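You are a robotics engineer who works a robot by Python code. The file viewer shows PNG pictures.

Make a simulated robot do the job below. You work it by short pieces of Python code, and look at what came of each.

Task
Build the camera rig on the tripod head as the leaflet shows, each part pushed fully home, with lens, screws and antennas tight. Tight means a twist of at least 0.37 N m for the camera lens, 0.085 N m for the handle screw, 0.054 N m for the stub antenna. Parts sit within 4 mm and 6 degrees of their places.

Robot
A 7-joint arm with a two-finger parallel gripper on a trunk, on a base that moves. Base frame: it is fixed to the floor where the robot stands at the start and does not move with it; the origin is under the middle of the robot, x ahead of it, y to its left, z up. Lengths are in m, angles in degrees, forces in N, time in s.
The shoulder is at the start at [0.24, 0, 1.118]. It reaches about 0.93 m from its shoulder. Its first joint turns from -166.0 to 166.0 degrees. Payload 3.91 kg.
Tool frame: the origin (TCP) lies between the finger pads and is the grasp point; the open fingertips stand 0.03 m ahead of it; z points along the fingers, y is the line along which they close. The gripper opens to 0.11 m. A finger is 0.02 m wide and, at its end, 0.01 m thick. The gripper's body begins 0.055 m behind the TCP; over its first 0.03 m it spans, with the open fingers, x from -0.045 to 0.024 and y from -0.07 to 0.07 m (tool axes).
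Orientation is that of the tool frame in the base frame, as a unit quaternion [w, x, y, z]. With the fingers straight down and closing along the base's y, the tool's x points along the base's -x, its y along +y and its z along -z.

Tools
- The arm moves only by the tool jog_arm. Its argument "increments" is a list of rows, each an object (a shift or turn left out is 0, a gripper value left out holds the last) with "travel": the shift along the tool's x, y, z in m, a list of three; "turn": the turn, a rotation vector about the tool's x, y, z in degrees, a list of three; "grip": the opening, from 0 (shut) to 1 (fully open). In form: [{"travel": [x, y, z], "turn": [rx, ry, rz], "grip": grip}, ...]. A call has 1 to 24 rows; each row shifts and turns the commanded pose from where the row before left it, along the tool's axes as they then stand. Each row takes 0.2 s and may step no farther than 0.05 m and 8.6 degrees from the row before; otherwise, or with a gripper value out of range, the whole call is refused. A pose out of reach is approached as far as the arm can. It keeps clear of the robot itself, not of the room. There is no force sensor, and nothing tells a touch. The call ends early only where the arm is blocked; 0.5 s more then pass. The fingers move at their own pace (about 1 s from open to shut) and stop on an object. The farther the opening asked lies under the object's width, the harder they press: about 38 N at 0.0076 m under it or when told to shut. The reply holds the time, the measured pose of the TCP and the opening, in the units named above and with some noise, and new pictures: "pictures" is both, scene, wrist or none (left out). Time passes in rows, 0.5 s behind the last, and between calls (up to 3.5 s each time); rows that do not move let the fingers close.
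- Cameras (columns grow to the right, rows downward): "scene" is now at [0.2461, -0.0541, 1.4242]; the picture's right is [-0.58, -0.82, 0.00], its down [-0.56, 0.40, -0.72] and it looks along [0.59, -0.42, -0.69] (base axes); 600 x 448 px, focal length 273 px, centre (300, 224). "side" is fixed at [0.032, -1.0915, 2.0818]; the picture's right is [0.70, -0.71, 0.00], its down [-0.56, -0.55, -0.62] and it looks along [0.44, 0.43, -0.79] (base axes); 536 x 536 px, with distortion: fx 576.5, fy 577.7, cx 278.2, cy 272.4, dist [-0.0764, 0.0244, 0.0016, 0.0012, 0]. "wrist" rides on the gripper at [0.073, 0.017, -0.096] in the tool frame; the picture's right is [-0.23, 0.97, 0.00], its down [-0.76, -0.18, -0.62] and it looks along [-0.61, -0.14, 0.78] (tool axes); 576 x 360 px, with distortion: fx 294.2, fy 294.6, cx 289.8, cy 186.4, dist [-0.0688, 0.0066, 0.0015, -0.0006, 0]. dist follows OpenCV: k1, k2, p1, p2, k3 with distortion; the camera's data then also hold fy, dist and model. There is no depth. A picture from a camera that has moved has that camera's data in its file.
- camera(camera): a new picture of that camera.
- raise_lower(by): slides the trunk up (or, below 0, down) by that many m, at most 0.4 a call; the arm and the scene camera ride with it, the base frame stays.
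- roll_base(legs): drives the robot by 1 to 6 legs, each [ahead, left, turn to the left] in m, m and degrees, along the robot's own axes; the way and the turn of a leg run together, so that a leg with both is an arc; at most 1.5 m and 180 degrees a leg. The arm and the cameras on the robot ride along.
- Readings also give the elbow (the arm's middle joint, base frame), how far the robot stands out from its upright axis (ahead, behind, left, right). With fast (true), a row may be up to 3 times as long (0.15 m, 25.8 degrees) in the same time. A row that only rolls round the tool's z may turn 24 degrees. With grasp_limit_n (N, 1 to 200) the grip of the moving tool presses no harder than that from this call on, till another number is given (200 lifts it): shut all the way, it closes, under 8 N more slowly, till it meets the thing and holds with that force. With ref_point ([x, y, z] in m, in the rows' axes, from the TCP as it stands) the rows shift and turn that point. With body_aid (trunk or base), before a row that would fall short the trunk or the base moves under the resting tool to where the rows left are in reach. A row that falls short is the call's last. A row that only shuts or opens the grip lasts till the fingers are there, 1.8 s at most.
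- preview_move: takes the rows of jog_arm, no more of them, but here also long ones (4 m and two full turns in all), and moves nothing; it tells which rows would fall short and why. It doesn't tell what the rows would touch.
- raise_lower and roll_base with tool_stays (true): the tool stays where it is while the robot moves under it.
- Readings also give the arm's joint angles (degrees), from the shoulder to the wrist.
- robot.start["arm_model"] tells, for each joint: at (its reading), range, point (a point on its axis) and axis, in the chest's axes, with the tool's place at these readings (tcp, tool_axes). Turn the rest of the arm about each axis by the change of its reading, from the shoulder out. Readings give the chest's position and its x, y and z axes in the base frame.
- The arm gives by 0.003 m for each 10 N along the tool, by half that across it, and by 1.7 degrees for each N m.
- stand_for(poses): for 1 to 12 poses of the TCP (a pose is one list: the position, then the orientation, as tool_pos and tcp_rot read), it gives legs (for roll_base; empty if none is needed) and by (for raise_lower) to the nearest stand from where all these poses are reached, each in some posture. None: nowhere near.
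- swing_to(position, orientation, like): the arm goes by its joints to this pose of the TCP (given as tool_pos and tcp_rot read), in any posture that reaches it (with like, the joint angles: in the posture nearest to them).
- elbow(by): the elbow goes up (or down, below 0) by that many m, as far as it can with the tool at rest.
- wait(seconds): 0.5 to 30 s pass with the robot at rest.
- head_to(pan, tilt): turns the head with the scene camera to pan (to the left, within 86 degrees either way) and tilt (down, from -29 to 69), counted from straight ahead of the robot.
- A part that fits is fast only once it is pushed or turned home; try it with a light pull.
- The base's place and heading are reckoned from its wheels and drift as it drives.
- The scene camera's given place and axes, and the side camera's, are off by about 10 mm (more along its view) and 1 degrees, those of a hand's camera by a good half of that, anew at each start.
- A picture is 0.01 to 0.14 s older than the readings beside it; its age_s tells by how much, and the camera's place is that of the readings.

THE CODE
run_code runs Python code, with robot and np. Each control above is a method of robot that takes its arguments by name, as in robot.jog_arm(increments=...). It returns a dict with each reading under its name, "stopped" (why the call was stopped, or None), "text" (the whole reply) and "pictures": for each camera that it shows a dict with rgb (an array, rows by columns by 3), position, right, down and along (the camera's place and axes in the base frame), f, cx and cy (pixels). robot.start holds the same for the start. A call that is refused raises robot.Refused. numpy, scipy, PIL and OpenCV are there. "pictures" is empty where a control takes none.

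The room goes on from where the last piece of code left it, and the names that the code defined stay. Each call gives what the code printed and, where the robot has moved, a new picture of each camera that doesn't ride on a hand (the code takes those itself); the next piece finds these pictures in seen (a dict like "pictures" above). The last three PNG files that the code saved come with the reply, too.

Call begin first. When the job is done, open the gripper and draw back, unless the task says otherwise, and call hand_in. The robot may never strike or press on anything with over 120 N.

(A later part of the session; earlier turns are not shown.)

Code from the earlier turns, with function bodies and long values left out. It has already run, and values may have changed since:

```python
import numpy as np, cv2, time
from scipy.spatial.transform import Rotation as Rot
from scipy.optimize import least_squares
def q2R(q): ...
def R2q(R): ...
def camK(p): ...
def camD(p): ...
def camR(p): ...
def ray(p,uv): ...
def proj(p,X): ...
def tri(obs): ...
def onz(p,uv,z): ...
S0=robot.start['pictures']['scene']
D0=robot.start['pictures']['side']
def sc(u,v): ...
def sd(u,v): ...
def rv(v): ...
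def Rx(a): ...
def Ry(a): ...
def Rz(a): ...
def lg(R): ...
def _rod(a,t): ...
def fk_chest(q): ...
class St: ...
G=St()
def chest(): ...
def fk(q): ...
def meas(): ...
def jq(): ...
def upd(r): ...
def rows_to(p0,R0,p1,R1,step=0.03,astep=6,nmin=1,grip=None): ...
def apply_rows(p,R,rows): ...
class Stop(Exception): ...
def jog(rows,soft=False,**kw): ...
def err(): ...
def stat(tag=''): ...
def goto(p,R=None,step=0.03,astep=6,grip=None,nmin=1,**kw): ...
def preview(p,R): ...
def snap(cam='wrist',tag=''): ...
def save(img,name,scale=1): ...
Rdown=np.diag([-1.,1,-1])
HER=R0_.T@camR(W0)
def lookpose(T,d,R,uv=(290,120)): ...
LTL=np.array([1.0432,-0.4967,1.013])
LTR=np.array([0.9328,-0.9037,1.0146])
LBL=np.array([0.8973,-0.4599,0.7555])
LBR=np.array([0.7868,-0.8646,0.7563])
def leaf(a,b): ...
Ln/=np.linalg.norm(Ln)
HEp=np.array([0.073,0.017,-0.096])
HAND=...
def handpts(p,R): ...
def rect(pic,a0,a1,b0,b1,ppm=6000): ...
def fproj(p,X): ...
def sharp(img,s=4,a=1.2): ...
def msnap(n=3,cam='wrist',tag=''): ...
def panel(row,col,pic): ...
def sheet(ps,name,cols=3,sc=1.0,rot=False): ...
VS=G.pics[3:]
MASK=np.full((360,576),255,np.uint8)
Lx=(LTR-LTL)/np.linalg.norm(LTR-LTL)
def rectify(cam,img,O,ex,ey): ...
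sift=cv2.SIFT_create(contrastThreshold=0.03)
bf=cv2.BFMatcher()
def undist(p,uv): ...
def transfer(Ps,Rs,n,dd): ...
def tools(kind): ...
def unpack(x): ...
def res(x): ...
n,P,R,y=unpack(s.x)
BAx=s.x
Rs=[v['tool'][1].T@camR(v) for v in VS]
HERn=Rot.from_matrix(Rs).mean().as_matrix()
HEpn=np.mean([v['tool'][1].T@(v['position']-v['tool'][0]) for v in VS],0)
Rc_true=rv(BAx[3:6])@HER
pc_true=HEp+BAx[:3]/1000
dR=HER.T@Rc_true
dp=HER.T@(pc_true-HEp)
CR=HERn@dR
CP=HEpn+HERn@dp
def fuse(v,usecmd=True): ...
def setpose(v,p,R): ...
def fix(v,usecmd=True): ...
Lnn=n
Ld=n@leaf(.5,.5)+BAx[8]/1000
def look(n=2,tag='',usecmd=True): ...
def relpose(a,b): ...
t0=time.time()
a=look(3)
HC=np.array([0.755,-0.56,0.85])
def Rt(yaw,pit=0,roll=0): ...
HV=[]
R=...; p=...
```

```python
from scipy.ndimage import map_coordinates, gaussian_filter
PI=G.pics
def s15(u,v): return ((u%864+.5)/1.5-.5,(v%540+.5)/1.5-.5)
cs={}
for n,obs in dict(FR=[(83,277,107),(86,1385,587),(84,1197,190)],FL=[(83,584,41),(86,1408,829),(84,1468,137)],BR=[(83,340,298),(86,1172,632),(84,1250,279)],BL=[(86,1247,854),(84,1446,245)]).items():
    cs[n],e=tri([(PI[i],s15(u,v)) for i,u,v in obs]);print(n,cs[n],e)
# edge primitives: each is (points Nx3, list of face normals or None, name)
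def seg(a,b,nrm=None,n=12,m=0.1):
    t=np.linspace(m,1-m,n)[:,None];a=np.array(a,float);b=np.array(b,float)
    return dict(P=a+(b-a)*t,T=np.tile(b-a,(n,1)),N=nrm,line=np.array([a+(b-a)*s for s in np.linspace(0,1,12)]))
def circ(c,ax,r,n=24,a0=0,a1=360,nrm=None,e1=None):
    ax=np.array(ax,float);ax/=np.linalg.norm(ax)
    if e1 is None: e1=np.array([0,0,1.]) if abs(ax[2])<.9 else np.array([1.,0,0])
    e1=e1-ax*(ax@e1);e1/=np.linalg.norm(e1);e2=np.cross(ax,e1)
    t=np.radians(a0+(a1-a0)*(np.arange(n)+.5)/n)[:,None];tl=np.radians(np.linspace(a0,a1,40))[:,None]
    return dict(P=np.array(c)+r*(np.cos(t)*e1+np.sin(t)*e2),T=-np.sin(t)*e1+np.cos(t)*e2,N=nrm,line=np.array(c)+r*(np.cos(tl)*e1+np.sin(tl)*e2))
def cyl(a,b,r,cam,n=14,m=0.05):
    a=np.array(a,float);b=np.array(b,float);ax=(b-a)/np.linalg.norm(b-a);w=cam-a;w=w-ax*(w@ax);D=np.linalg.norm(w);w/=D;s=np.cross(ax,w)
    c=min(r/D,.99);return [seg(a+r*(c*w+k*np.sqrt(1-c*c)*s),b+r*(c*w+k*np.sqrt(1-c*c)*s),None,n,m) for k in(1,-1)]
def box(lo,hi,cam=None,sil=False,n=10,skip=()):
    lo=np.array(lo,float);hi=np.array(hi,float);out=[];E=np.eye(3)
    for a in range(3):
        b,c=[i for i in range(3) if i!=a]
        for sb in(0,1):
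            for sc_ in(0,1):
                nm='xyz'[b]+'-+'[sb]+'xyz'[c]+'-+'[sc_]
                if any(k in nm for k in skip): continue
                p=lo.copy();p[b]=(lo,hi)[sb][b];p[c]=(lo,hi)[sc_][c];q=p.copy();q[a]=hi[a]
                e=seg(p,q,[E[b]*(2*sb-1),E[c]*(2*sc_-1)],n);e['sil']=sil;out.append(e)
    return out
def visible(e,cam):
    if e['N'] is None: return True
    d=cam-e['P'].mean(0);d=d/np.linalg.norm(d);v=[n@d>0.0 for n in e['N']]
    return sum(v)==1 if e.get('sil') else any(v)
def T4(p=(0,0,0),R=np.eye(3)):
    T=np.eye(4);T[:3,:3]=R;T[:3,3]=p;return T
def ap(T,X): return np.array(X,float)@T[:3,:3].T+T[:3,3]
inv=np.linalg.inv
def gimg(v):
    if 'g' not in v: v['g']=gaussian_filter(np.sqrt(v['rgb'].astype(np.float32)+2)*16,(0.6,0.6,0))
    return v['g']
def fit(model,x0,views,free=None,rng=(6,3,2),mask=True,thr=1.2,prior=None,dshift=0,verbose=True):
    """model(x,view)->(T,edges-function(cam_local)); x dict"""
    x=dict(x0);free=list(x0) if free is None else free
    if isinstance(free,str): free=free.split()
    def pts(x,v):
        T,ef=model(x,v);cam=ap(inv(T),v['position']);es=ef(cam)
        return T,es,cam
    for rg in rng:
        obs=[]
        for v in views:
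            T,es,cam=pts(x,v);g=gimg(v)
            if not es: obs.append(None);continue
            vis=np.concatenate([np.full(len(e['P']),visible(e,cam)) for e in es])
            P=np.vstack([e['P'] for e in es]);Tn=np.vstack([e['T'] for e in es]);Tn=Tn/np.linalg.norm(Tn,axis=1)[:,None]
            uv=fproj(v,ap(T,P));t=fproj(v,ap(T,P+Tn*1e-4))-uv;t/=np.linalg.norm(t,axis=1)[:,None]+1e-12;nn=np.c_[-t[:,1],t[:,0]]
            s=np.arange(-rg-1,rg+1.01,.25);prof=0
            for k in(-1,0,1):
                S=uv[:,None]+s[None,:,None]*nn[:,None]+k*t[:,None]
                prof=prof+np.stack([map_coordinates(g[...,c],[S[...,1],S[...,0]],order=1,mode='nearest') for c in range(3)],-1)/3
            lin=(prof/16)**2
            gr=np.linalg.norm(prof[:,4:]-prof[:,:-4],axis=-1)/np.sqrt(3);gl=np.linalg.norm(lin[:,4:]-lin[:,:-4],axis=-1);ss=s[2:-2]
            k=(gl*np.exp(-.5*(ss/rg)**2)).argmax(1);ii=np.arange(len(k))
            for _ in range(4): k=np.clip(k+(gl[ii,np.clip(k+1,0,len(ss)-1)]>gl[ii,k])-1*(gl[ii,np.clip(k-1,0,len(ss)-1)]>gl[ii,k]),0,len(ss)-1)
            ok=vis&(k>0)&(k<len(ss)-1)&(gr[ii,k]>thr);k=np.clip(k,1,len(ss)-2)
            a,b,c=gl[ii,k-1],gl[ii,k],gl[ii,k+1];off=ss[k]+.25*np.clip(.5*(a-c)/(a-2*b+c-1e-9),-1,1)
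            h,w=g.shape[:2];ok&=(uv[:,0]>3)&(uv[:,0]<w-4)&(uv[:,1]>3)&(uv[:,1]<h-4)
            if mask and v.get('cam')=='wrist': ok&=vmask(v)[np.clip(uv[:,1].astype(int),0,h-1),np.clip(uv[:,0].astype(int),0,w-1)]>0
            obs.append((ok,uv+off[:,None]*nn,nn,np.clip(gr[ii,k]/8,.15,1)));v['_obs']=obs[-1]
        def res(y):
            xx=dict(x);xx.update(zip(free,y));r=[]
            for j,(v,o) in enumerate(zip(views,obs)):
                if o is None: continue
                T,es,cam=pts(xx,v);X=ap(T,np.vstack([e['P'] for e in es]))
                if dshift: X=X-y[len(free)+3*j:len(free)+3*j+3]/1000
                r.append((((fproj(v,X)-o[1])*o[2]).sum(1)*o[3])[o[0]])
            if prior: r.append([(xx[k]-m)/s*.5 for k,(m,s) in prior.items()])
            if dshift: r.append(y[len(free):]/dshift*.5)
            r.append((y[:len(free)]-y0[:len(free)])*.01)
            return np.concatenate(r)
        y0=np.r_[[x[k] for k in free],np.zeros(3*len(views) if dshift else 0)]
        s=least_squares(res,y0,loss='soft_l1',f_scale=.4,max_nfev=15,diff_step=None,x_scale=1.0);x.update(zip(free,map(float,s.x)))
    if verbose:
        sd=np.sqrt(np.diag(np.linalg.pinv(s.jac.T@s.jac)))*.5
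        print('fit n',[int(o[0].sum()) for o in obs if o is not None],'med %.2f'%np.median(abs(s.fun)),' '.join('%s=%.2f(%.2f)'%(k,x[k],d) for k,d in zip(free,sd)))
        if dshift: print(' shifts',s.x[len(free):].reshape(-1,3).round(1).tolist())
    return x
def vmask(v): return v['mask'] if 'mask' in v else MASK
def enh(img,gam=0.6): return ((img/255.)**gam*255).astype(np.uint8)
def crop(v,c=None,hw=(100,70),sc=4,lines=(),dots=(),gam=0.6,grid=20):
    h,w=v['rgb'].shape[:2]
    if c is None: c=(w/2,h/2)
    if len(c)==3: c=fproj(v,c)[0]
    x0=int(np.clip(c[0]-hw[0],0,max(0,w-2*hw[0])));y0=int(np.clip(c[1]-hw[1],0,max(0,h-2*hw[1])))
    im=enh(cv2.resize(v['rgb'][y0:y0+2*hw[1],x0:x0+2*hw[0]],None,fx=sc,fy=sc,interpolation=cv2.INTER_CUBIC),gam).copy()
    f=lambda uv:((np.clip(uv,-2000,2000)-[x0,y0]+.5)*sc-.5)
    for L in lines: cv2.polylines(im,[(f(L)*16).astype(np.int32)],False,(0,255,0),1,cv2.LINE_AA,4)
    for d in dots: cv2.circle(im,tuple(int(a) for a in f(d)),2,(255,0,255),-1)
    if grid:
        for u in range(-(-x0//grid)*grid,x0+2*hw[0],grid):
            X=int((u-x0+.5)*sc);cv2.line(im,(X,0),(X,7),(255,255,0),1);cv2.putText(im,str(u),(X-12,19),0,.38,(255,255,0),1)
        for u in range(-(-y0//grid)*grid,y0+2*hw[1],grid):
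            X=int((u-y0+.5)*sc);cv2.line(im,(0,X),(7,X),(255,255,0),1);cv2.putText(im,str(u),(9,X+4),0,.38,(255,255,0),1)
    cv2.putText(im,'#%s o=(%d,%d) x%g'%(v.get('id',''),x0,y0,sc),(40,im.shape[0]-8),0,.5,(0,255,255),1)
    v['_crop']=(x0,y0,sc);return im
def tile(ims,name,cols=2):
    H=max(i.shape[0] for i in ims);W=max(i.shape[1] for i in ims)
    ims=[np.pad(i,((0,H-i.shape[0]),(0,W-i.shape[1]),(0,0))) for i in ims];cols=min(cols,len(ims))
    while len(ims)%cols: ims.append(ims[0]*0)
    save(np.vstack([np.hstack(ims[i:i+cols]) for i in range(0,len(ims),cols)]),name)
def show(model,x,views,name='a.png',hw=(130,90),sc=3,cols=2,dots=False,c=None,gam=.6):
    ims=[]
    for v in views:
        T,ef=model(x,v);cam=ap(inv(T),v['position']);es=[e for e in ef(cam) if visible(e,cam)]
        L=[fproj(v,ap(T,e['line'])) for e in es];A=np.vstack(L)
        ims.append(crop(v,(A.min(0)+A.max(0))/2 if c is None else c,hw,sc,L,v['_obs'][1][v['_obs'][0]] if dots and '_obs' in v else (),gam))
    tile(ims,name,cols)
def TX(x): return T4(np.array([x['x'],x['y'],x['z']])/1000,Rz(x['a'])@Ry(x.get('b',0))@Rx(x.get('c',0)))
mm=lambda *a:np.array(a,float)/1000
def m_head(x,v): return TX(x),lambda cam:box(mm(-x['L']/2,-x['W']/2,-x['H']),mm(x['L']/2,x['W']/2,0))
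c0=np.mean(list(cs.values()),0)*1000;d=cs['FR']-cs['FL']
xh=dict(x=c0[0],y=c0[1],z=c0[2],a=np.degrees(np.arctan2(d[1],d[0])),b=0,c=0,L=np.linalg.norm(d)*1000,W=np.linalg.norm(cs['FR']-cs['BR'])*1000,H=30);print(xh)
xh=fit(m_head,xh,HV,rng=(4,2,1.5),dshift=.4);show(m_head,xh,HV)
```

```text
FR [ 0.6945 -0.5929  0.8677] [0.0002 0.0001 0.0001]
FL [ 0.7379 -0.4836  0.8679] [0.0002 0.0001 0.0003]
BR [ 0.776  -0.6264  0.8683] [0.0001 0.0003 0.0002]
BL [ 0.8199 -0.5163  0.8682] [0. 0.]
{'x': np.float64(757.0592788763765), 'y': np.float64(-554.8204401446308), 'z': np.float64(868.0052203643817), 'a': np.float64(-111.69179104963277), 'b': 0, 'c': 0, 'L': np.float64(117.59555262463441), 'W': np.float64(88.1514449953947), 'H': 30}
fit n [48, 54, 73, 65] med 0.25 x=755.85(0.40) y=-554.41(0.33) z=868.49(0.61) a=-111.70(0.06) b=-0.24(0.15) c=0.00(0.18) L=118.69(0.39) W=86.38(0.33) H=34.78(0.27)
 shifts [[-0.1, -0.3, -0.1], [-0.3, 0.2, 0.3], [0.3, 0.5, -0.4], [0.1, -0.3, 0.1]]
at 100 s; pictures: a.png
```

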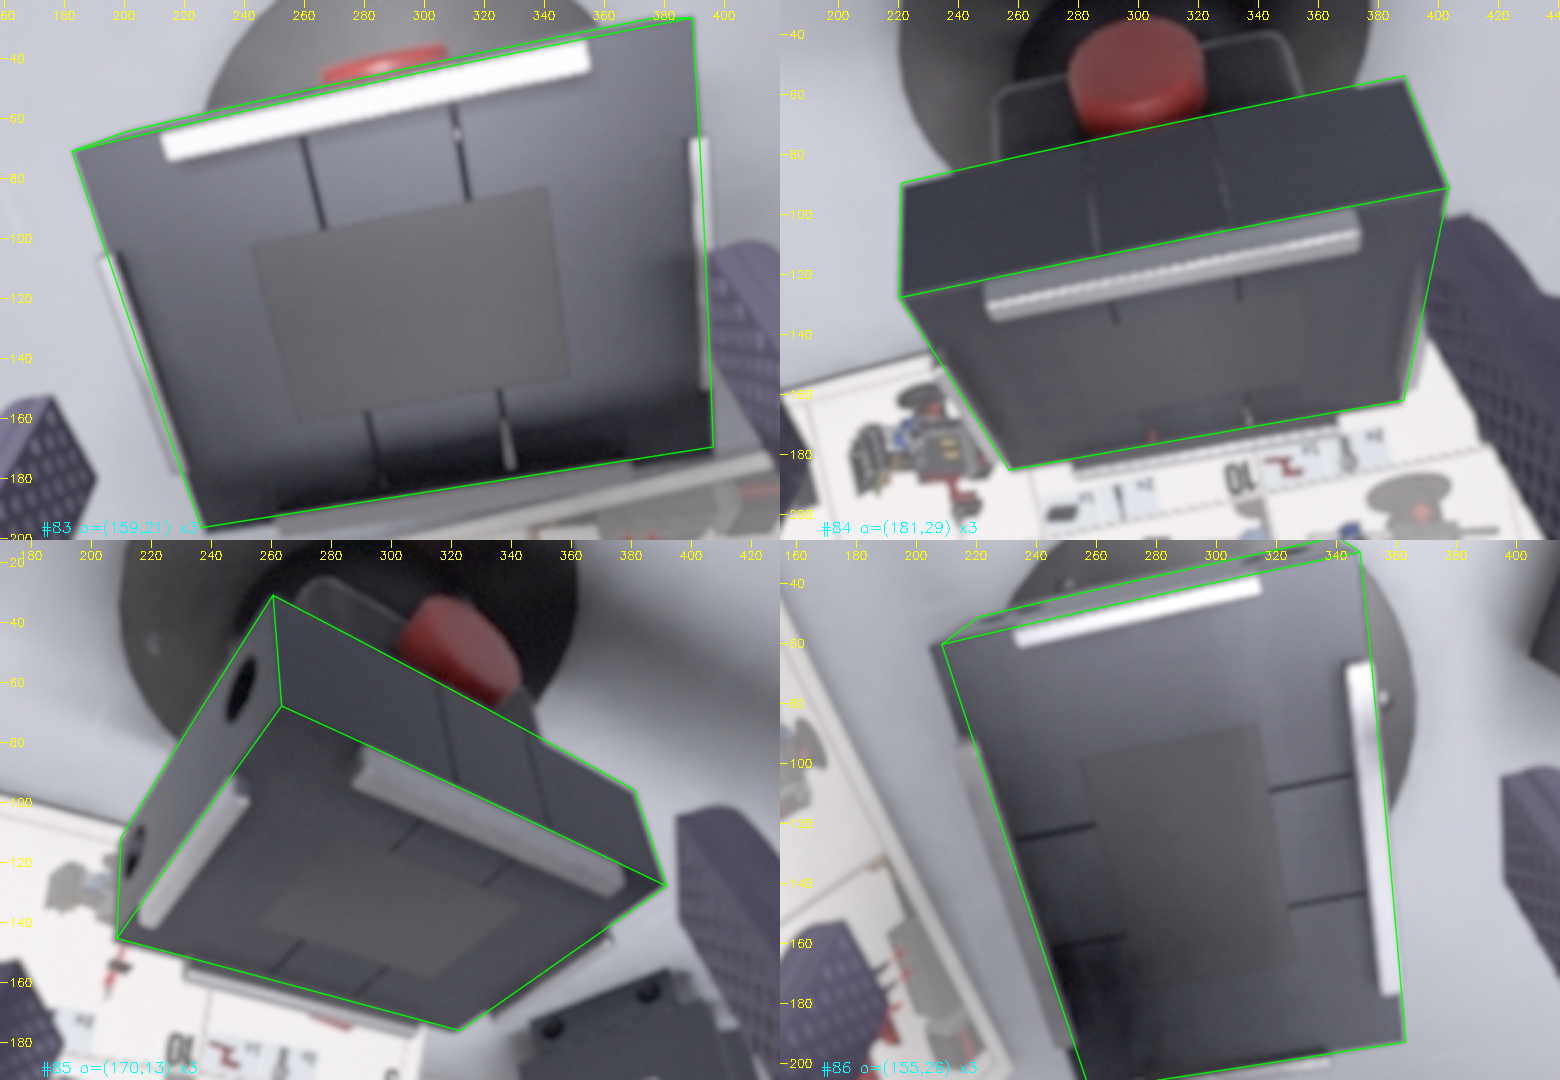

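```python
import inspect
G.TW=T4([757.05,-554.8,753.0],Rz(-111.7))   # base(mm) <- work(mm)
HEpn_=HEpn*1000;CPm=CP*1000
def toW(p,R): Ti=inv(G.TW);return ap(Ti,np.array(p)*1000),Ti[:3,:3]@R
def toB(p,R): return ap(G.TW,p)/1000,G.TW[:3,:3]@R
def cmd(): return toW(G.cp,G.cR)
def now(): return toW(*meas())
def setW(v,p,R):
    v['tp']=np.array(p);v['tR']=R;v['position']=p+R@CPm;M=R@CR;v['right'],v['down'],v['along']=M.T
for v in PI: setW(v,*toW(v['tp'],v['tR']))
def look(n=2,tag='',usecmd=True):
    v=fix(msnap(n,'wrist',tag),usecmd);setW(v,*toW(v['tp'],v['tR']));v['TW']=G.TW.copy();return v
def camW(p):
    v=dict(p);pos,R=toW(p['position'],camR(p));v['position']=pos;v['right'],v['down'],v['along']=R.T;return v
def Rt(yaw=0,pit=0,roll=0): return Rz(90+yaw)@Ry(-pit)@Rdown@Rz(roll)
def go(p,R=None,step=30,astep=6,grip=None,nmin=1,**kw):
    pb,Rb=toB(np.array(p,float),cmd()[1] if R is None else R)
    return goto(pb,Rb,step/1000,astep,grip,nmin,**kw)
def rel(d,**kw): return go(cmd()[0]+np.array(d,float),**kw)
def prev(p,R): return preview(*toB(np.array(p,float),R))
def lookp(T,d,R,uv=(295,115)):
    x=np.array([(uv[0]-289.8)/294.2,(uv[1]-186.4)/294.6,1]);x/=np.linalg.norm(x)
    return np.array(T,float)-R@(CPm+CR@x*d)
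def hand(p,R): return (HAND*1000)@R.T+p
def st(tag=''):
    p,R=now();c,C=cmd();print(tag,'t',G.last['t'],'p',p.round(1),'err',(p-c).round(1),lg(R@C.T).round(1),'w %.1f'%(G.last['gripper_width']*1000),'q',jq())
def wait(s=.5): return upd(robot.wait(seconds=s))
def grip(w,N=None,n=1):
    kw={} if N is None else dict(grasp_limit_n=N)
    return jog([{'grip':float(np.clip(w/110,0,1))}]+[{}]*(n-1),**kw)
def TX(x): return T4([x['x'],x['y'],x['z']],Rz(x['a'])@Ry(x.get('b',0))@Rx(x.get('c',0)))
LW=[toW(x,np.eye(3))[0] for x in(LTL,LTR,LBL,LBR)];LnW=G.TW[:3,:3].T@Lnn;LdW=(Ld*1000-Lnn@G.TW[:3,3]);print(LW,LnW,LdW)
def lclear(p,R): return (hand(p,R)@LnW-LdW).min()
src=open('/dev/null').read()
_fit_m=fit
def fit(model,x0,views,free=None,rng=(5,2.5,1.5),mask=True,thr=1.2,prior=None,dshift=0,verbose=True):
    x=dict(x0);free=list(x0) if free is None else free
    if isinstance(free,str): free=free.split()
    def pts(x,v):
        T,ef=model(x,v);cam=ap(inv(T),v['position']);es=ef(cam)
        return T,es,cam
    sh=np.zeros(3*len(views) if dshift else 0)
    for rg in rng:
        obs=[]
        for j,v in enumerate(views):
            T,es,cam=pts(x,v);g=gimg(v)
            if not es: obs.append(None);continue
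            o_=sh[3*j:3*j+3] if dshift else 0
            vis=np.concatenate([np.full(len(e['P']),visible(e,cam)) for e in es])
            P=np.vstack([e['P'] for e in es]);Tn=np.vstack([e['T'] for e in es]);Tn=Tn/np.linalg.norm(Tn,axis=1)[:,None]
            uv=fproj(v,ap(T,P)-o_);t=fproj(v,ap(T,P+Tn*.1)-o_)-uv;t/=np.linalg.norm(t,axis=1)[:,None]+1e-12;nn=np.c_[-t[:,1],t[:,0]]
            s=np.arange(-rg-1,rg+1.01,.25);prof=0
            for k in(-1,0,1):
                S=uv[:,None]+s[None,:,None]*nn[:,None]+k*t[:,None]
                prof=prof+np.stack([map_coordinates(g[...,c],[S[...,1],S[...,0]],order=1,mode='nearest') for c in range(3)],-1)/3
            lin=(prof/16)**2
            gr=np.linalg.norm(prof[:,4:]-prof[:,:-4],axis=-1)/np.sqrt(3);gl=np.linalg.norm(lin[:,4:]-lin[:,:-4],axis=-1);ss=s[2:-2]
            k=(gl*np.exp(-.5*(ss/rg)**2)).argmax(1);ii=np.arange(len(k))
            for _ in range(4): k=np.clip(k+(gl[ii,np.clip(k+1,0,len(ss)-1)]>gl[ii,k])-1*(gl[ii,np.clip(k-1,0,len(ss)-1)]>gl[ii,k]),0,len(ss)-1)
            ok=vis&(k>0)&(k<len(ss)-1)&(gr[ii,k]>thr);k=np.clip(k,1,len(ss)-2)
            a,b,c=gl[ii,k-1],gl[ii,k],gl[ii,k+1];off=ss[k]+.25*np.clip(.5*(a-c)/(a-2*b+c-1e-9),-1,1)
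            h,w=g.shape[:2];ok&=(uv[:,0]>3)&(uv[:,0]<w-4)&(uv[:,1]>3)&(uv[:,1]<h-4)&(((ap(T,P)-v['position'])@v['along'])>0.5*np.linalg.norm(ap(T,P)-v['position'],axis=1))
            if mask and v.get('cam')=='wrist': ok&=vmask(v)[np.clip(uv[:,1].astype(int),0,h-1),np.clip(uv[:,0].astype(int),0,w-1)]>0
            obs.append((ok,uv+off[:,None]*nn,nn,np.clip(gr[ii,k]/8,.15,1)));v['_obs']=obs[-1]
        def res(y):
            xx=dict(x);xx.update(zip(free,y));r=[]
            for j,(v,o) in enumerate(zip(views,obs)):
                if o is None: continue
                T,es,cam=pts(xx,v);X=ap(T,np.vstack([e['P'] for e in es]))
                if dshift: X=X-y[len(free)+3*j:len(free)+3*j+3]
                r.append((((fproj(v,X)-o[1])*o[2]).sum(1)*o[3])[o[0]])
            if prior: r.append([(xx[k]-m)/s*.5 for k,(m,s) in prior.items()])
            if dshift: r.append(y[len(free):]/dshift*.5)
            r.append((y[:len(free)]-y0[:len(free)])*.01)
            return np.concatenate(r)
        y0=np.r_[[x[k] for k in free],sh]
        s=least_squares(lambda d:res(y0+d),y0*0,loss='soft_l1',f_scale=.4,max_nfev=12,diff_step=None,x_scale=1.0,ftol=1e-4);y=y0+s.x;x.update(zip(free,map(float,y)));sh=y[len(free):]
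    if verbose:
        sd=np.sqrt(np.diag(np.linalg.pinv(s.jac.T@s.jac)))*.5
        print('fit n',[int(o[0].sum()) for o in obs if o is not None],'med %.2f'%np.median(abs(s.fun)),' '.join('%s=%.2f(%.2f)'%(k,x[k],d) for k,d in zip(free,sd)))
        if dshift: print(' shifts',sh.reshape(-1,3).round(1).tolist())
    return x
def ortho(v,x0,x1,y0,y1,z=0,ppm=1.2,grid=50):
    W=int((x1-x0)*ppm);H=int((y1-y0)*ppm);a,b=np.meshgrid(x0+(np.arange(W)+.5)/ppm,y1-(np.arange(H)+.5)/ppm)
    X=np.c_[a.ravel(),b.ravel(),np.full(a.size,z)];uv=fproj(v,X).astype(np.float32)
    d=X-v['position'];uv[(d@v['along'])<0.45*np.linalg.norm(d,axis=1)]=-99
    im=enh(cv2.remap(v['rgb'],uv[:,0].reshape(H,W),uv[:,1].reshape(H,W),cv2.INTER_CUBIC),.7).copy()
    for g in range(int(np.ceil(x0/grid))*grid,int(x1),grid):
        for h in range(int(np.ceil(y0/grid))*grid,int(y1),grid): cv2.circle(im,(int((g-x0)*ppm),int((y1-h)*ppm)),1,(255,255,0),-1)
        cv2.putText(im,str(g),(int((g-x0)*ppm)-12,12),0,.38,(255,255,0),1)
    for h in range(int(np.ceil(y0/grid))*grid,int(y1),grid): cv2.putText(im,str(h),(2,int((y1-h)*ppm)+4),0,.38,(255,255,0),1)
    return im
tile([ortho(camW(S0),-750,650,-300,500),ortho(camW(D0),-750,650,-300,500)],'a.png',1)
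st();print('base',toW([.1055,-.3476,0],np.eye(3))[0],'shoulder',toW(fk(jq())[2][1],np.eye(3))[0])
```

```text
[array([-159.7856,  244.389 ,  260.    ]), array([259.1914, 292.2997, 261.6   ]), array([-140.0317,   95.2219,    2.5   ]), array([276.8453, 142.1892,   3.3   ])] [ 0.0826 -0.8626  0.499 ] -102.2340582881825
 t 100.0 p [ 15.8   1.2 201.1] err [ 0.8  0.6 -0.5] [-0. -0. -0.] w 110.0 q [-56.5  92.3  85.  115.1  82.9  89.3  34.2]
base [  48.3922 -681.9879 -753.    ] shoulder [  26.2311 -441.9858  363.7098]
at 100 s; pictures: a.png
```

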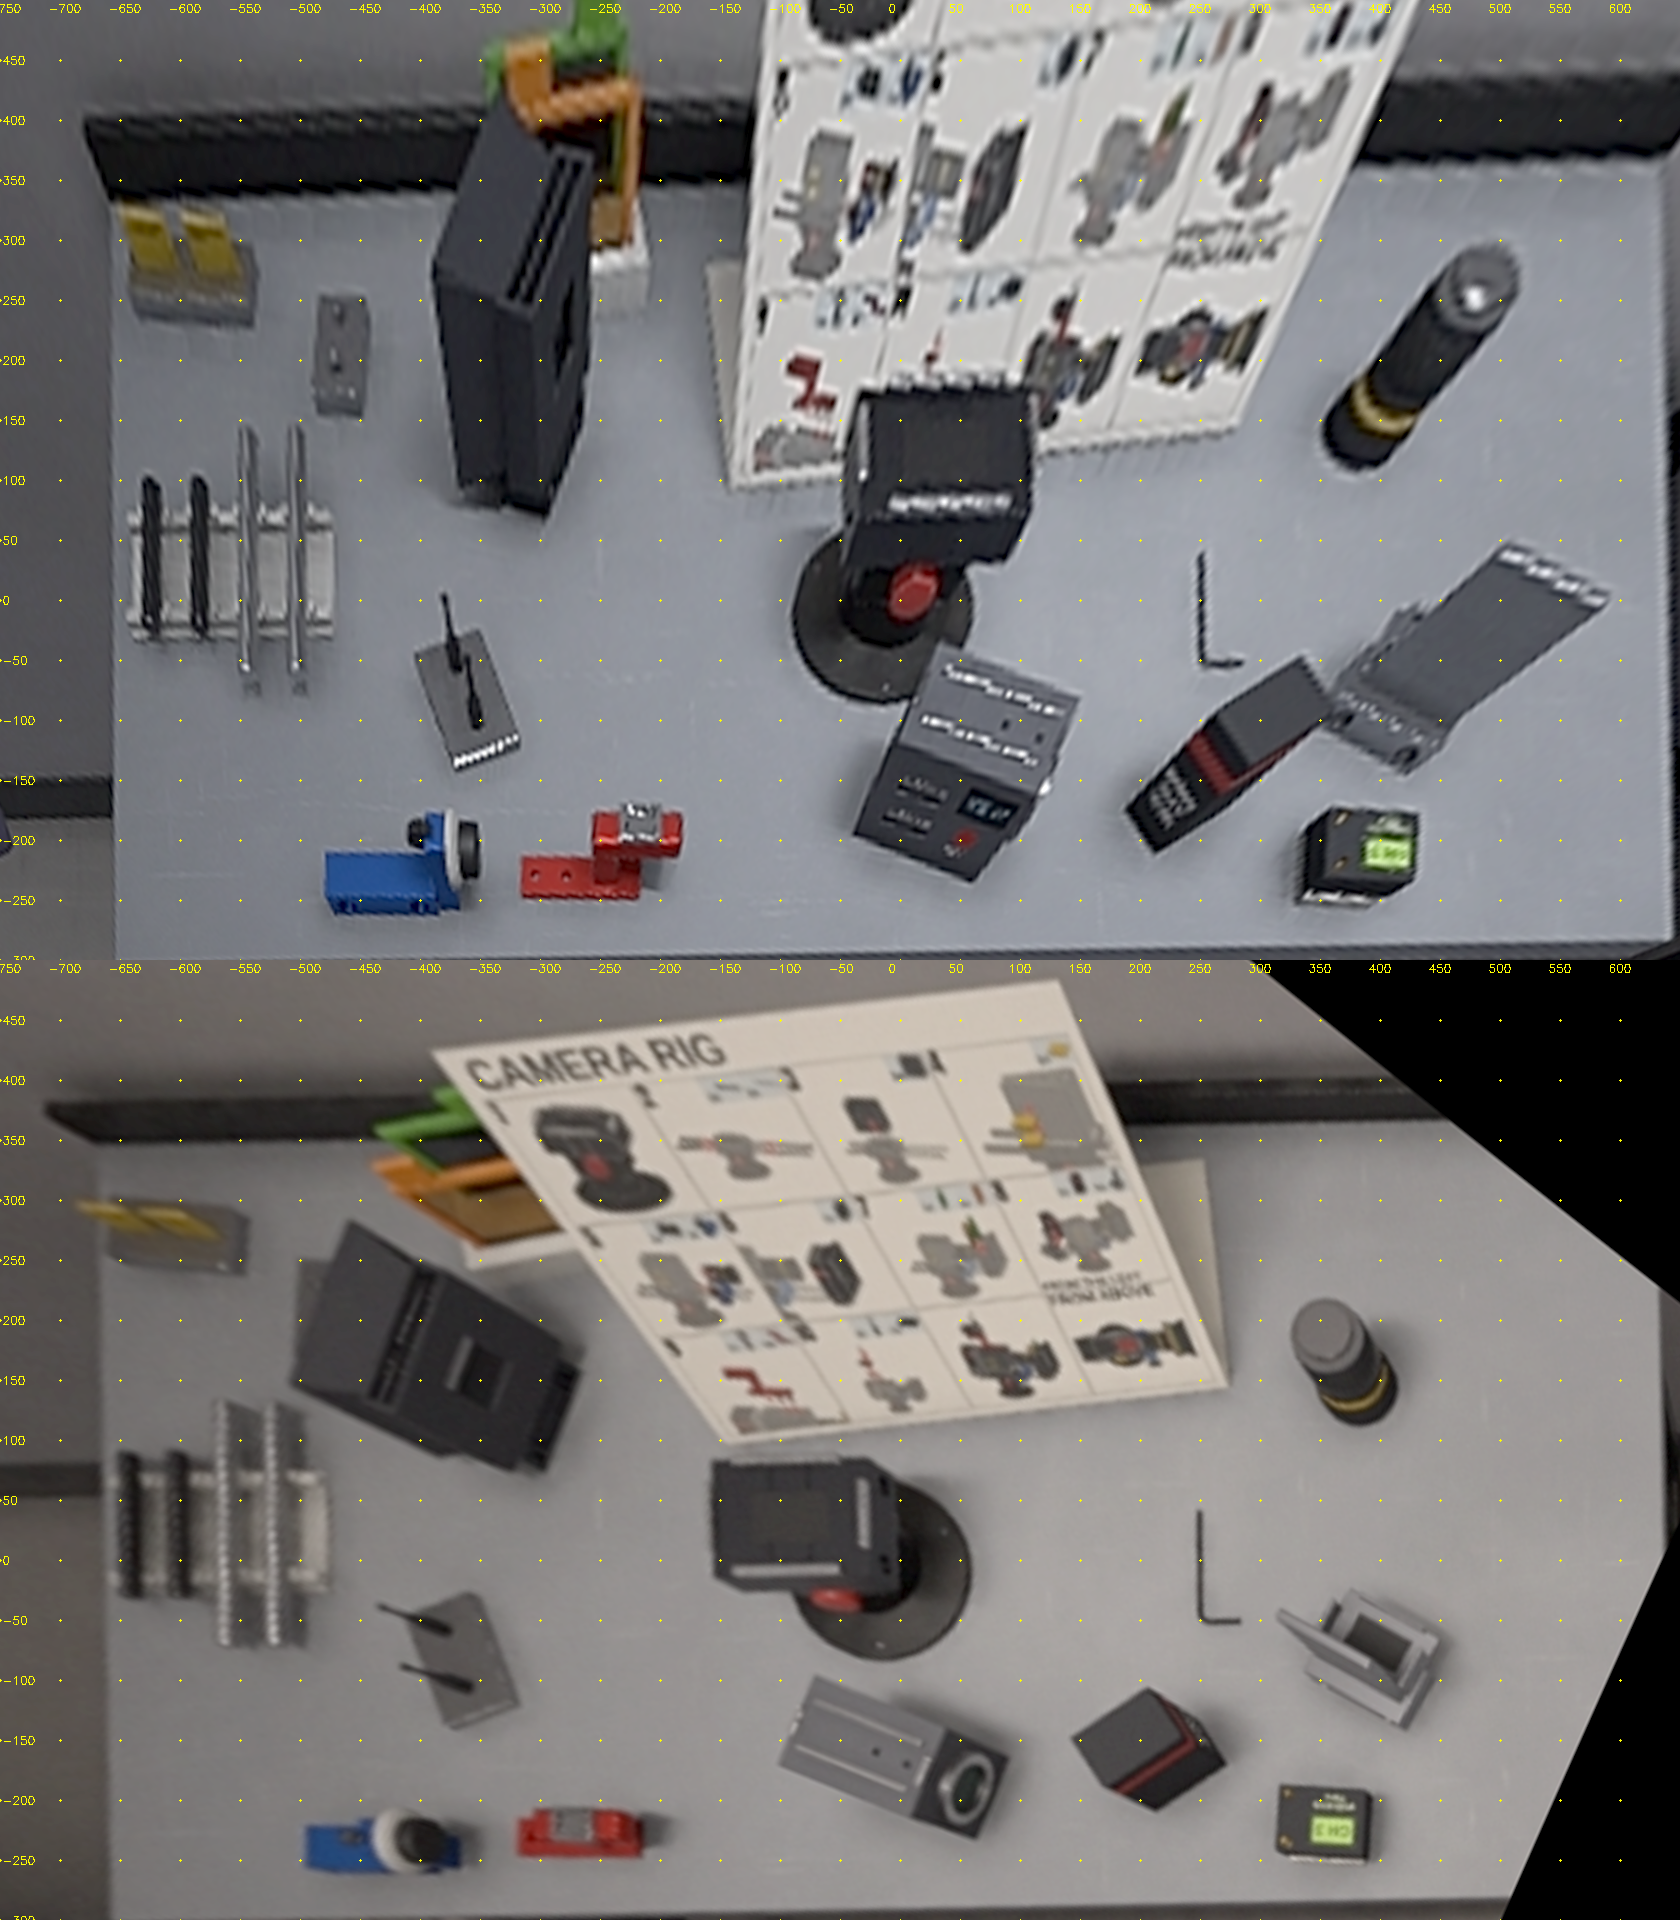

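```python
Ti=inv(G.TW);LO=toW(LTL,np.eye(3))[0];LO=LO+LnW*(LdW-LO@LnW)
LxW=Ti[:3,:3]@Lx;LxW-=LnW*(LxW@LnW);LxW/=np.linalg.norm(LxW);LyW=np.cross(LxW,LnW)
if LyW[2]>0:LyW=-LyW
gxm,gym=np.meshgrid(np.arange(-10,460,.5),np.arange(-15,310,.5))
GXW=LO+gxm.reshape(-1,1)*LxW+gym.reshape(-1,1)*LyW
def lfeat(v):
    d=GXW-v['position'];ok=(d@v['along'])>0.55*np.linalg.norm(d,axis=1)
    uv=fproj(v,GXW).astype(np.float32);uv[~ok]=-100;H,W=gxm.shape
    g=cv2.cvtColor(v['rgb'],cv2.COLOR_RGB2GRAY);mk=vmask(v) if v.get('cam')=='wrist' else np.full(g.shape,255,np.uint8)
    a=cv2.remap(g,uv[:,0].reshape(H,W),uv[:,1].reshape(H,W),cv2.INTER_CUBIC);m=cv2.remap(mk,uv[:,0].reshape(H,W),uv[:,1].reshape(H,W),cv2.INTER_NEAREST)
    k,d=sift.detectAndCompute(a,cv2.erode(m,np.ones((15,15),np.uint8)))
    if not k: return np.zeros((0,3)),None,a,m
    pt=np.array([x.pt for x in k])*.5+[-10,-15]
    return LO+pt[:,:1]*LxW+pt[:,1:]*LyW,d,a,m
DB=[]
for v in VS:
    X,d,a,m=lfeat(v);s_=(X-LO)@LxW;t_=(X-LO)@LyW;ok=(s_>20)&(s_<430)&(t_>3)&(t_<288);DB.append((X[ok],d[ok]))
def lmatch(v,tol=30):
    X,d,a,m=lfeat(v);A=[];B=[]
    if len(X)<5: return np.zeros((0,3)),np.zeros((0,2))
    for Xr,dr in DB:
        for m,n in bf.knnMatch(d,dr,k=2):
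            if m.distance<.7*n.distance and np.linalg.norm(X[m.queryIdx]-Xr[m.trainIdx])<tol: A.append(m.queryIdx);B.append(Xr[m.trainIdx])
    A=np.array(A);B=np.array(B);ids=[i for i in np.unique(A) if (A==i).sum()>=2]
    if len(ids)<8: return np.zeros((0,3)),np.zeros((0,2))
    Xr=np.array([np.median(B[A==i],0) for i in ids]);Xq=X[ids];f=lambda X:np.c_[(X-LO)@LxW,(X-LO)@LyW]
    H,inl=cv2.findHomography(f(Xq),f(Xr),cv2.RANSAC,1.0);inl=inl.ravel()>0
    return Xr[inl],fproj(v,Xq[inl])
def locate(v,sp=.45,sr=.06,apply=True,verbose=True):
    X,uv=lmatch(v)
    if len(X)<10:
        if verbose:print('locate: too few');
        return None
    p0,R0=v.get('tp0',v['tp']),v.get('tR0',v['tR']);v['tp0'],v['tR0']=p0,R0
    def res(x):
        c=dict(v);setW(c,p0+x[:3],rv(x[3:])@R0);return np.r_[(fproj(c,X)-uv).ravel()/.4,x[:3]/sp,x[3:]/sr]
    s=least_squares(res,np.zeros(6),loss='soft_l1')
    if apply:setW(v,p0+s.x[:3],rv(s.x[3:])@R0)
    if verbose:print('locate',v['id'],len(X),s.x.round(2),'px %.2f'%(np.median(abs(s.fun[:-6]))*.4))
    return s.x
def register(views):
    """base drift (x,y,yaw) from leaflet views taken with the present TW"""
    D=T4()
    for it in range(2):
        ms=[lmatch(v) for v in views]
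        def res(x):
            T=T4([x[0],x[1],0],Rz(x[2]));r=[]
            for j,(v,(X,uv)) in enumerate(zip(views,ms)):
                if not len(X): continue
                y=x[3+6*j:9+6*j];c=dict(v);setW(c,ap(T,v['tp'])+y[:3],rv(y[3:])@T[:3,:3]@v['tR']);r.append((fproj(c,X)-uv).ravel()/.4)
            return np.r_[np.concatenate(r),(x[3:].reshape(-1,6)/[.45,.45,.45,.06,.06,.06]).ravel()]
        s=least_squares(res,np.zeros(3+6*len(views)),loss='soft_l1',x_scale='jac');T=T4([s.x[0],s.x[1],0],Rz(s.x[2]))
        for v in views:setW(v,ap(T,v['tp']),T[:3,:3]@v['tR'])
        D=T@D
    G.TW=G.TW@inv(D);print('drift',D[:2,3].round(2),lg(D[:3,:3])[2].round(3),[len(m[0]) for m in ms]);print(s.x[3:].reshape(-1,6).round(2))
    return D
t0=time.time()
for v in HV: locate(v)
print(time.time()-t0)
def s15(u,v): return ((u%864+.5)/1.5-.5,(v%540+.5)/1.5-.5)
for n,obs in dict(FR=[(83,277,107),(86,1385,587),(84,1197,190)],FL=[(83,584,41),(86,1408,829),(84,1468,137)],BR=[(83,340,298),(86,1172,632),(84,1250,279)],BL=[(86,1247,854),(84,1446,245)]).items():
    print(n,*tri([(PI[i],s15(u,v)) for i,u,v in obs]))
```

```text
locate 83 27 [-0.15  1.17  0.33  0.03  0.02 -0.01] px 0.09
locate 84 98 [-0.33  0.2   0.35  0.02  0.02  0.02] px 0.14
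locate 85 254 [0.25 0.13 0.27 0.02 0.02 0.02] px 0.10
locate 86 186 [ 0.15  0.19  0.33 -0.   -0.04  0.03] px 0.12
1.9760196208953857
FR [ 58.5474 -43.3705 114.6566] [0.5473 0.5472 0.2731]
FL [-59.3288 -43.4396 114.8372] [0.6047 0.5813 0.034 ]
BR [ 59.48    44.8763 115.3697] [0.3655 0.2962 0.1016]
BL [-59.2325  44.4142 115.3537] [0.267 0.267]
at 100 s; pictures: none, as the robot has not moved
```

```python
go([-30,0,260]);go([-160,-70,190],Rt(0,-15));FV=[]
for w_ in (110,80,50,20,0):
    grip(w_,n=2);v=look(4);FV.append(v);print(G.last['gripper_width'])
def fing(w):
    L=[]
    for s in(1,-1):
        y=s*w/2;L.append(np.array([[-10,y,-20],[-10,y,30],[10,y,30],[10,y,-20]]));L.append(np.array([[10,y,30],[10,y+s*10,30],[10,y+s*10,10]]))
    return L
def toolcam(v):
    c=dict(v);setW(c,np.zeros(3),np.eye(3));return c
tile([crop(v,(300,150),(150,70),5,[fproj(toolcam(v),l) for l in fing(v['w']*1000)],gam=.7) for v in (FV[0],FV[2],FV[4])],'a.png',1)
```

```text
0.11
0.0799
0.0501
0.02
0.0
at 109 s; pictures: scene, side
```

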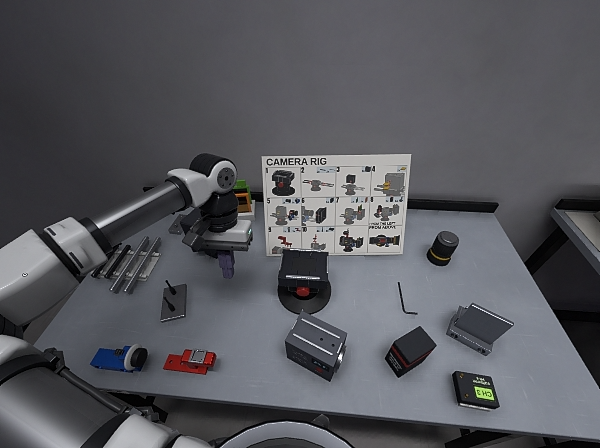

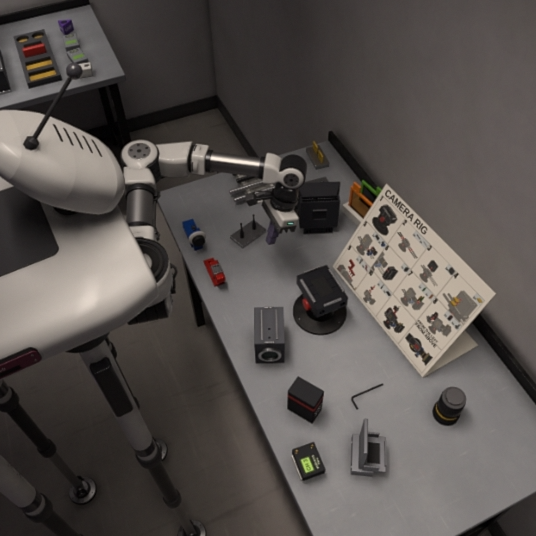

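View /workdir/runs/start0/a.png

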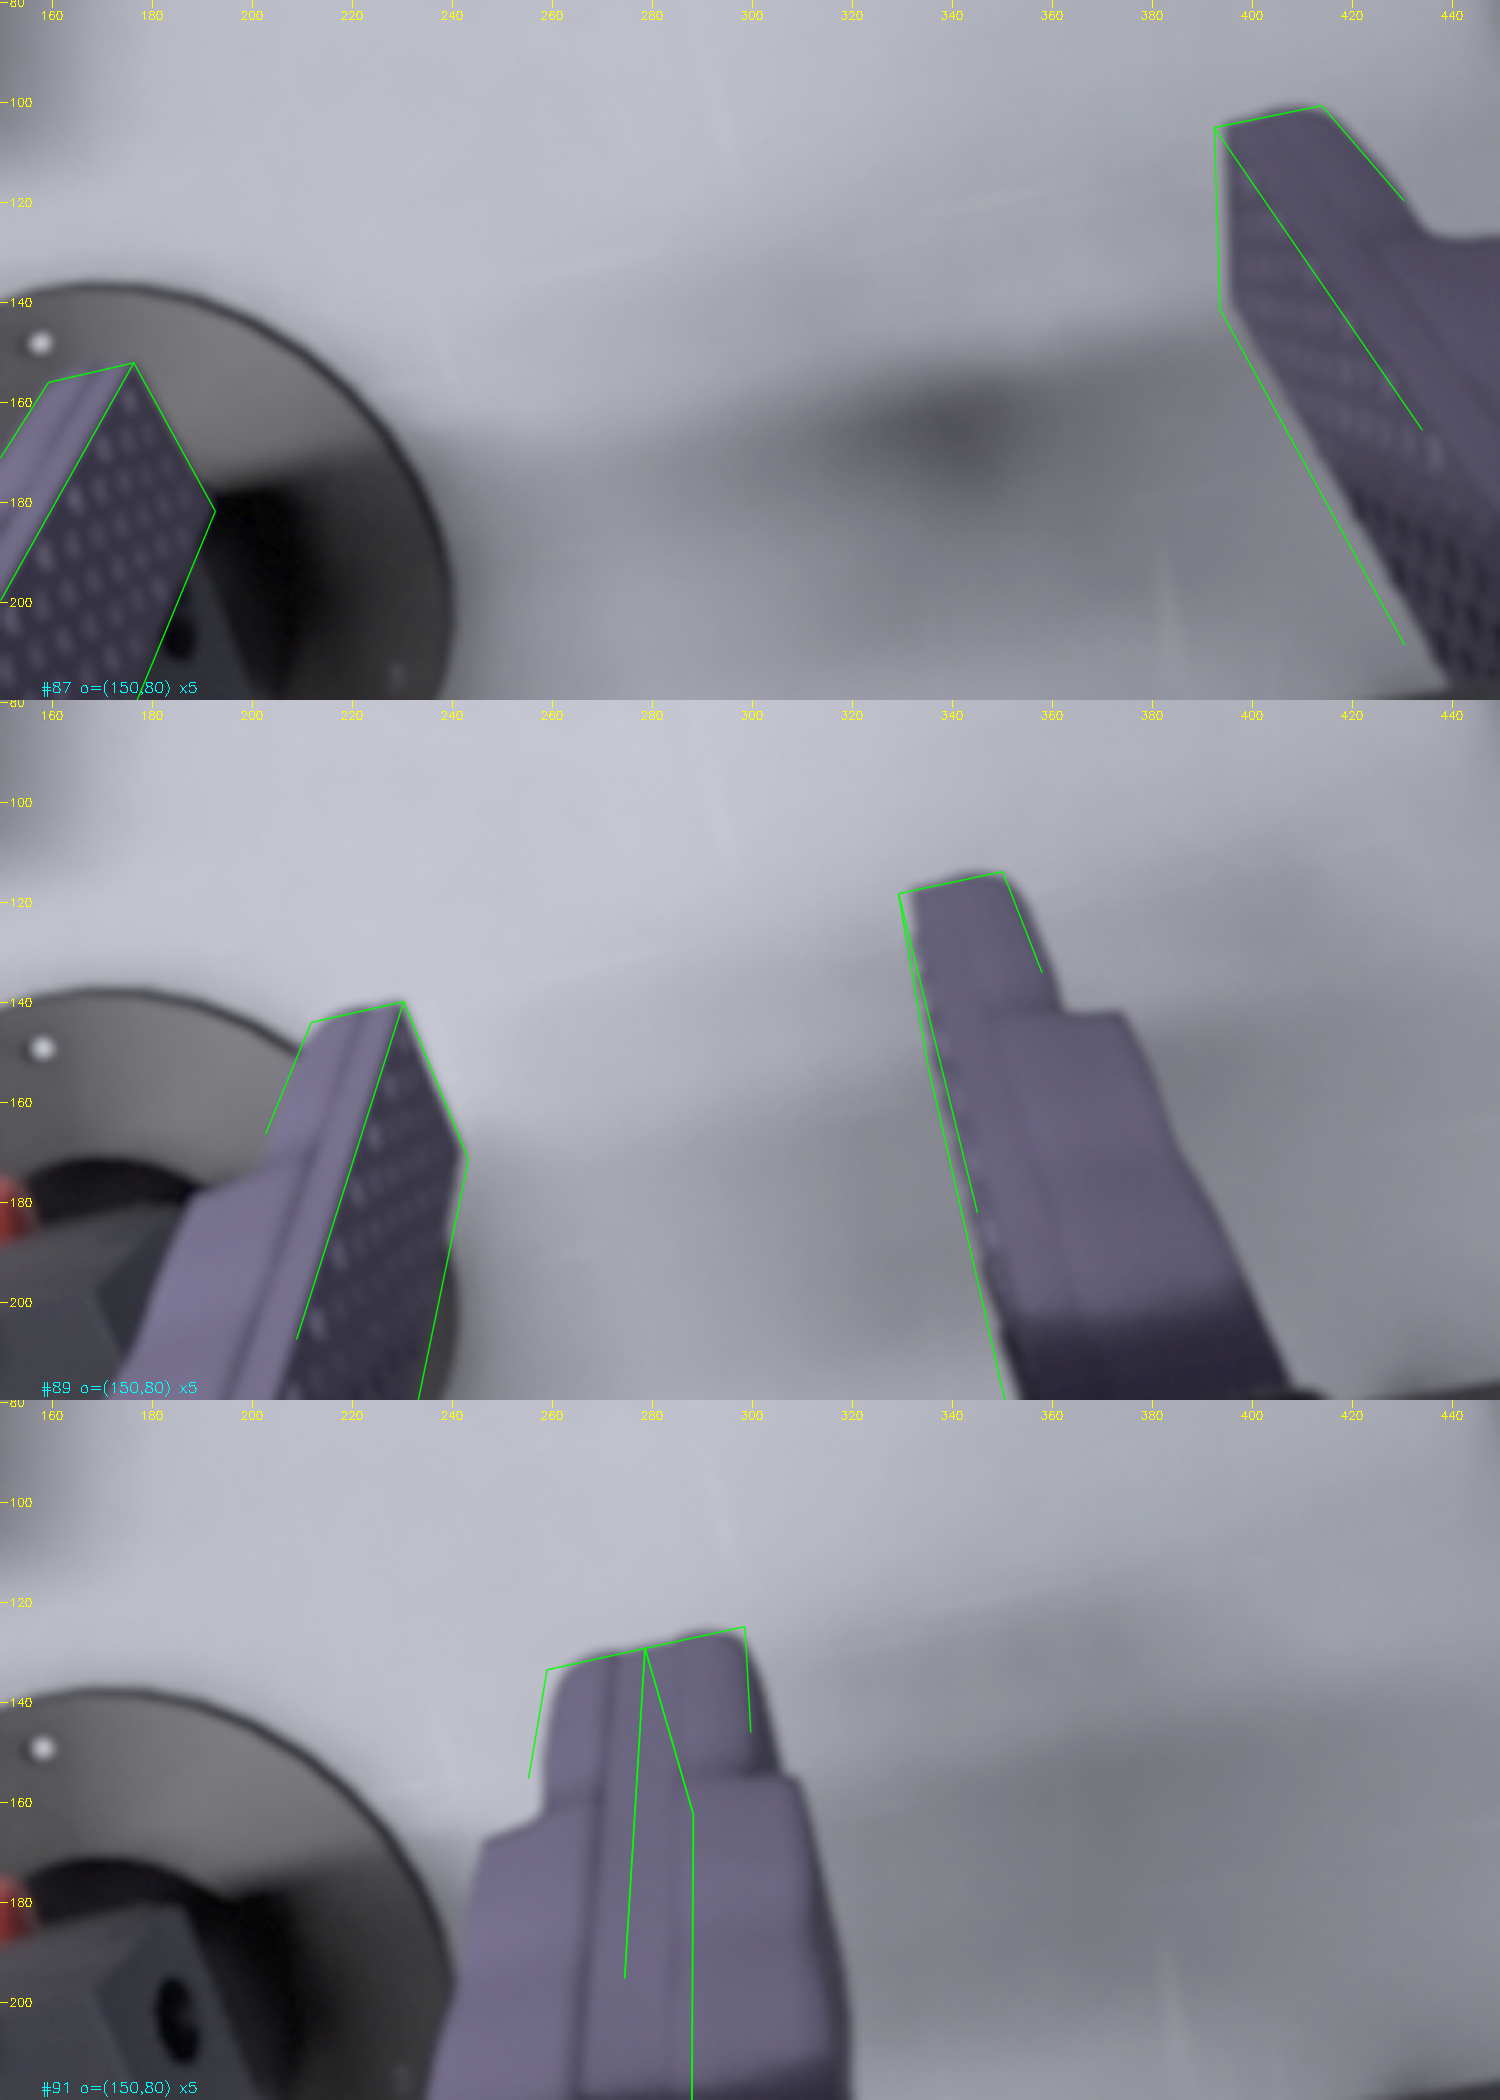

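```python
def basepose():
    x,y,h=G.last['robot x, y, heading'];p,R=toW([x,y,0],Rz(h));return p[0],p[1],np.degrees(np.arctan2(R[1,0],R[0,0]))-90
def shoulder(): return toW(fk(jq())[2][1],np.eye(3))[0]
def resync():
    v=robot.camera(camera='wrist')['pictures']['wrist'];Rc=camR(v)@HERn.T;mp,mR=meas()
    G.cR=Rot.from_matrix([Rc,mR]).mean(weights=[4,1]).as_matrix();G.cp=(v['position']-Rc@HEpn+mp)/2
def base_to(X,Y,h=0,**kw):
    x,y,h0=basepose()
    if abs(h-h0)>1.0: r=upd(robot.roll_base(legs=[[0,0,float(h-h0)]],**kw));print(r['stopped']) if r['stopped'] else None
    x,y,h0=basepose();d=Rz(-(h0+90))@np.array([X-x,Y-y,0])/1000
    r=upd(robot.roll_base(legs=[[float(d[0]),float(d[1]),0]],**kw));print(r['stopped']) if r['stopped'] else None
    wait(1);resync();print('base',np.round(basepose(),1),'shoulder',shoulder().round(0))
def LWp(a,b): return LO+LxW*(15+420*a)+LyW*297*b
def reg(n=3,z=0):
    vs=[]
    for a,b,d,yaw,pit,roll in [(.3,.45,260,6,30,0),(.45,.42,240,12,35,-15),(.4,.4,290,-5,25,-10)][:n]:
        R=Rt(yaw,pit,roll);p=lookp(LWp(a,b),d,R);p[2]+=z;assert lclear(p,R)>35
        go(p,R);wait(.5);vs.append(look())
    return register(vs)
grip(110);go([-60,-40,290],Rt(0,0))
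base_to(-210,-665,0);st()
```

```text
base [-206.5 -664.7   -0.1] shoulder [-208. -424.  363.]
 t 117.4 p [-262.   -15.3  286.8] err [-0.1 -0.1 -0.5] [0. 0. 0.] w 109.3 q [-68.8 104.4  77.9 117.8  71.6  93.6 133.7]
at 117 s; pictures: scene, side
```

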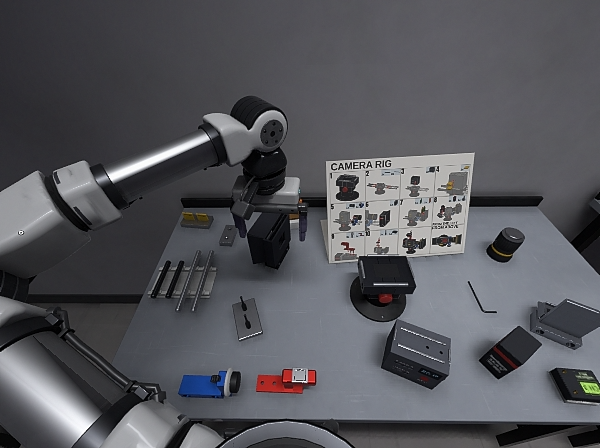

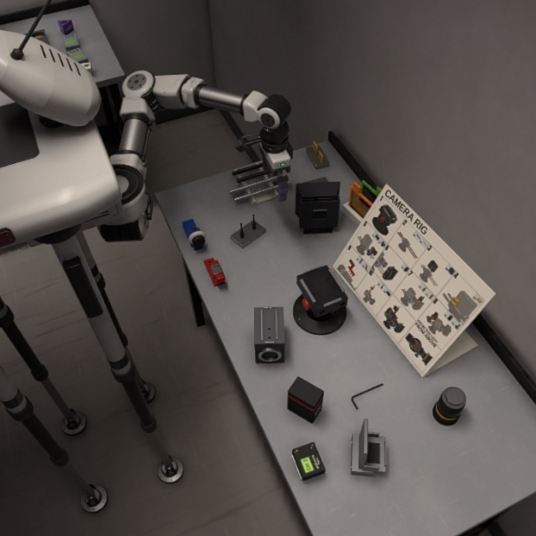

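```python
reg();st()
go([100,0,280],Rt(45,10));HR=[]
for yaw,pit,d,T in [(90,35,190,[59,0,97]),(70,40,180,[59,0,97]),(115,30,190,[59,0,97])]:
    R=Rt(yaw,pit);p=lookp(T,d,R);H=hand(p,R);t=prev(p,R);print(p,H[:4,2].min().round(),H[4:,2].min().round(),lclear(p,R).round(),t)
    if 'every row' not in t: continue
    go(p+[0,0,40],R);go(p,R);wait();HR.append(look(3));st()
tile([crop(v,[59,0,97],(110,70),4,gam=.5) for v in HR],'a.png')
```

```text
drift [-0.76  0.16] 0.336 [543, 465, 490]
[[ 0.21 -0.36 -0.1  -0.03 -0.01 -0.07]
 [-0.07  0.29  0.53 -0.03  0.    0.02]
 [-0.13  0.04 -0.07  0.02  0.04  0.02]]
 t 123.7 p [ 24.7 100.6 288.9] err [ 1.3 -0.7  4.6] [-0.1  0.  -0.1] w 109.3 q [-25.6 107.6  87.7 102.5  96.3  81.1  95.8]
[104.1512   5.7089 154.2144] 124.0 155.0 108.0 every row is in reach
 t 129.1 p [104.4   4.6 155.9] err [ 0.2 -1.1  1.7] [ 0.1 -0.  -0.2] w 109.3 q [ 10.6 102.9 113.5  76.7  76.6 105.6   9. ]
[ 99.73    -7.905  145.7517] 116.0 135.0 118.0 every row is in reach
 t 131.6 p [100.3  -7.5 148.4] err [0.6 0.4 2.6] [-0.   0.1  0.1] w 109.3 q [ 11.4 104.9 115.9  86.2  84.7 104.2  18.7]
[ 92.8331  22.0758 157.9319] 127.0 170.0 101.0 every row is in reach
 t 134.9 p [ 92.4  21.9 158.5] err [-0.5 -0.1  0.6] [ 0.  -0.1 -0.3] w 109.3 q [  6.4 101.2 110.6  70.6  68.5 104.6  -6.8]
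at 135 s; pictures: scene, side, a.png
```

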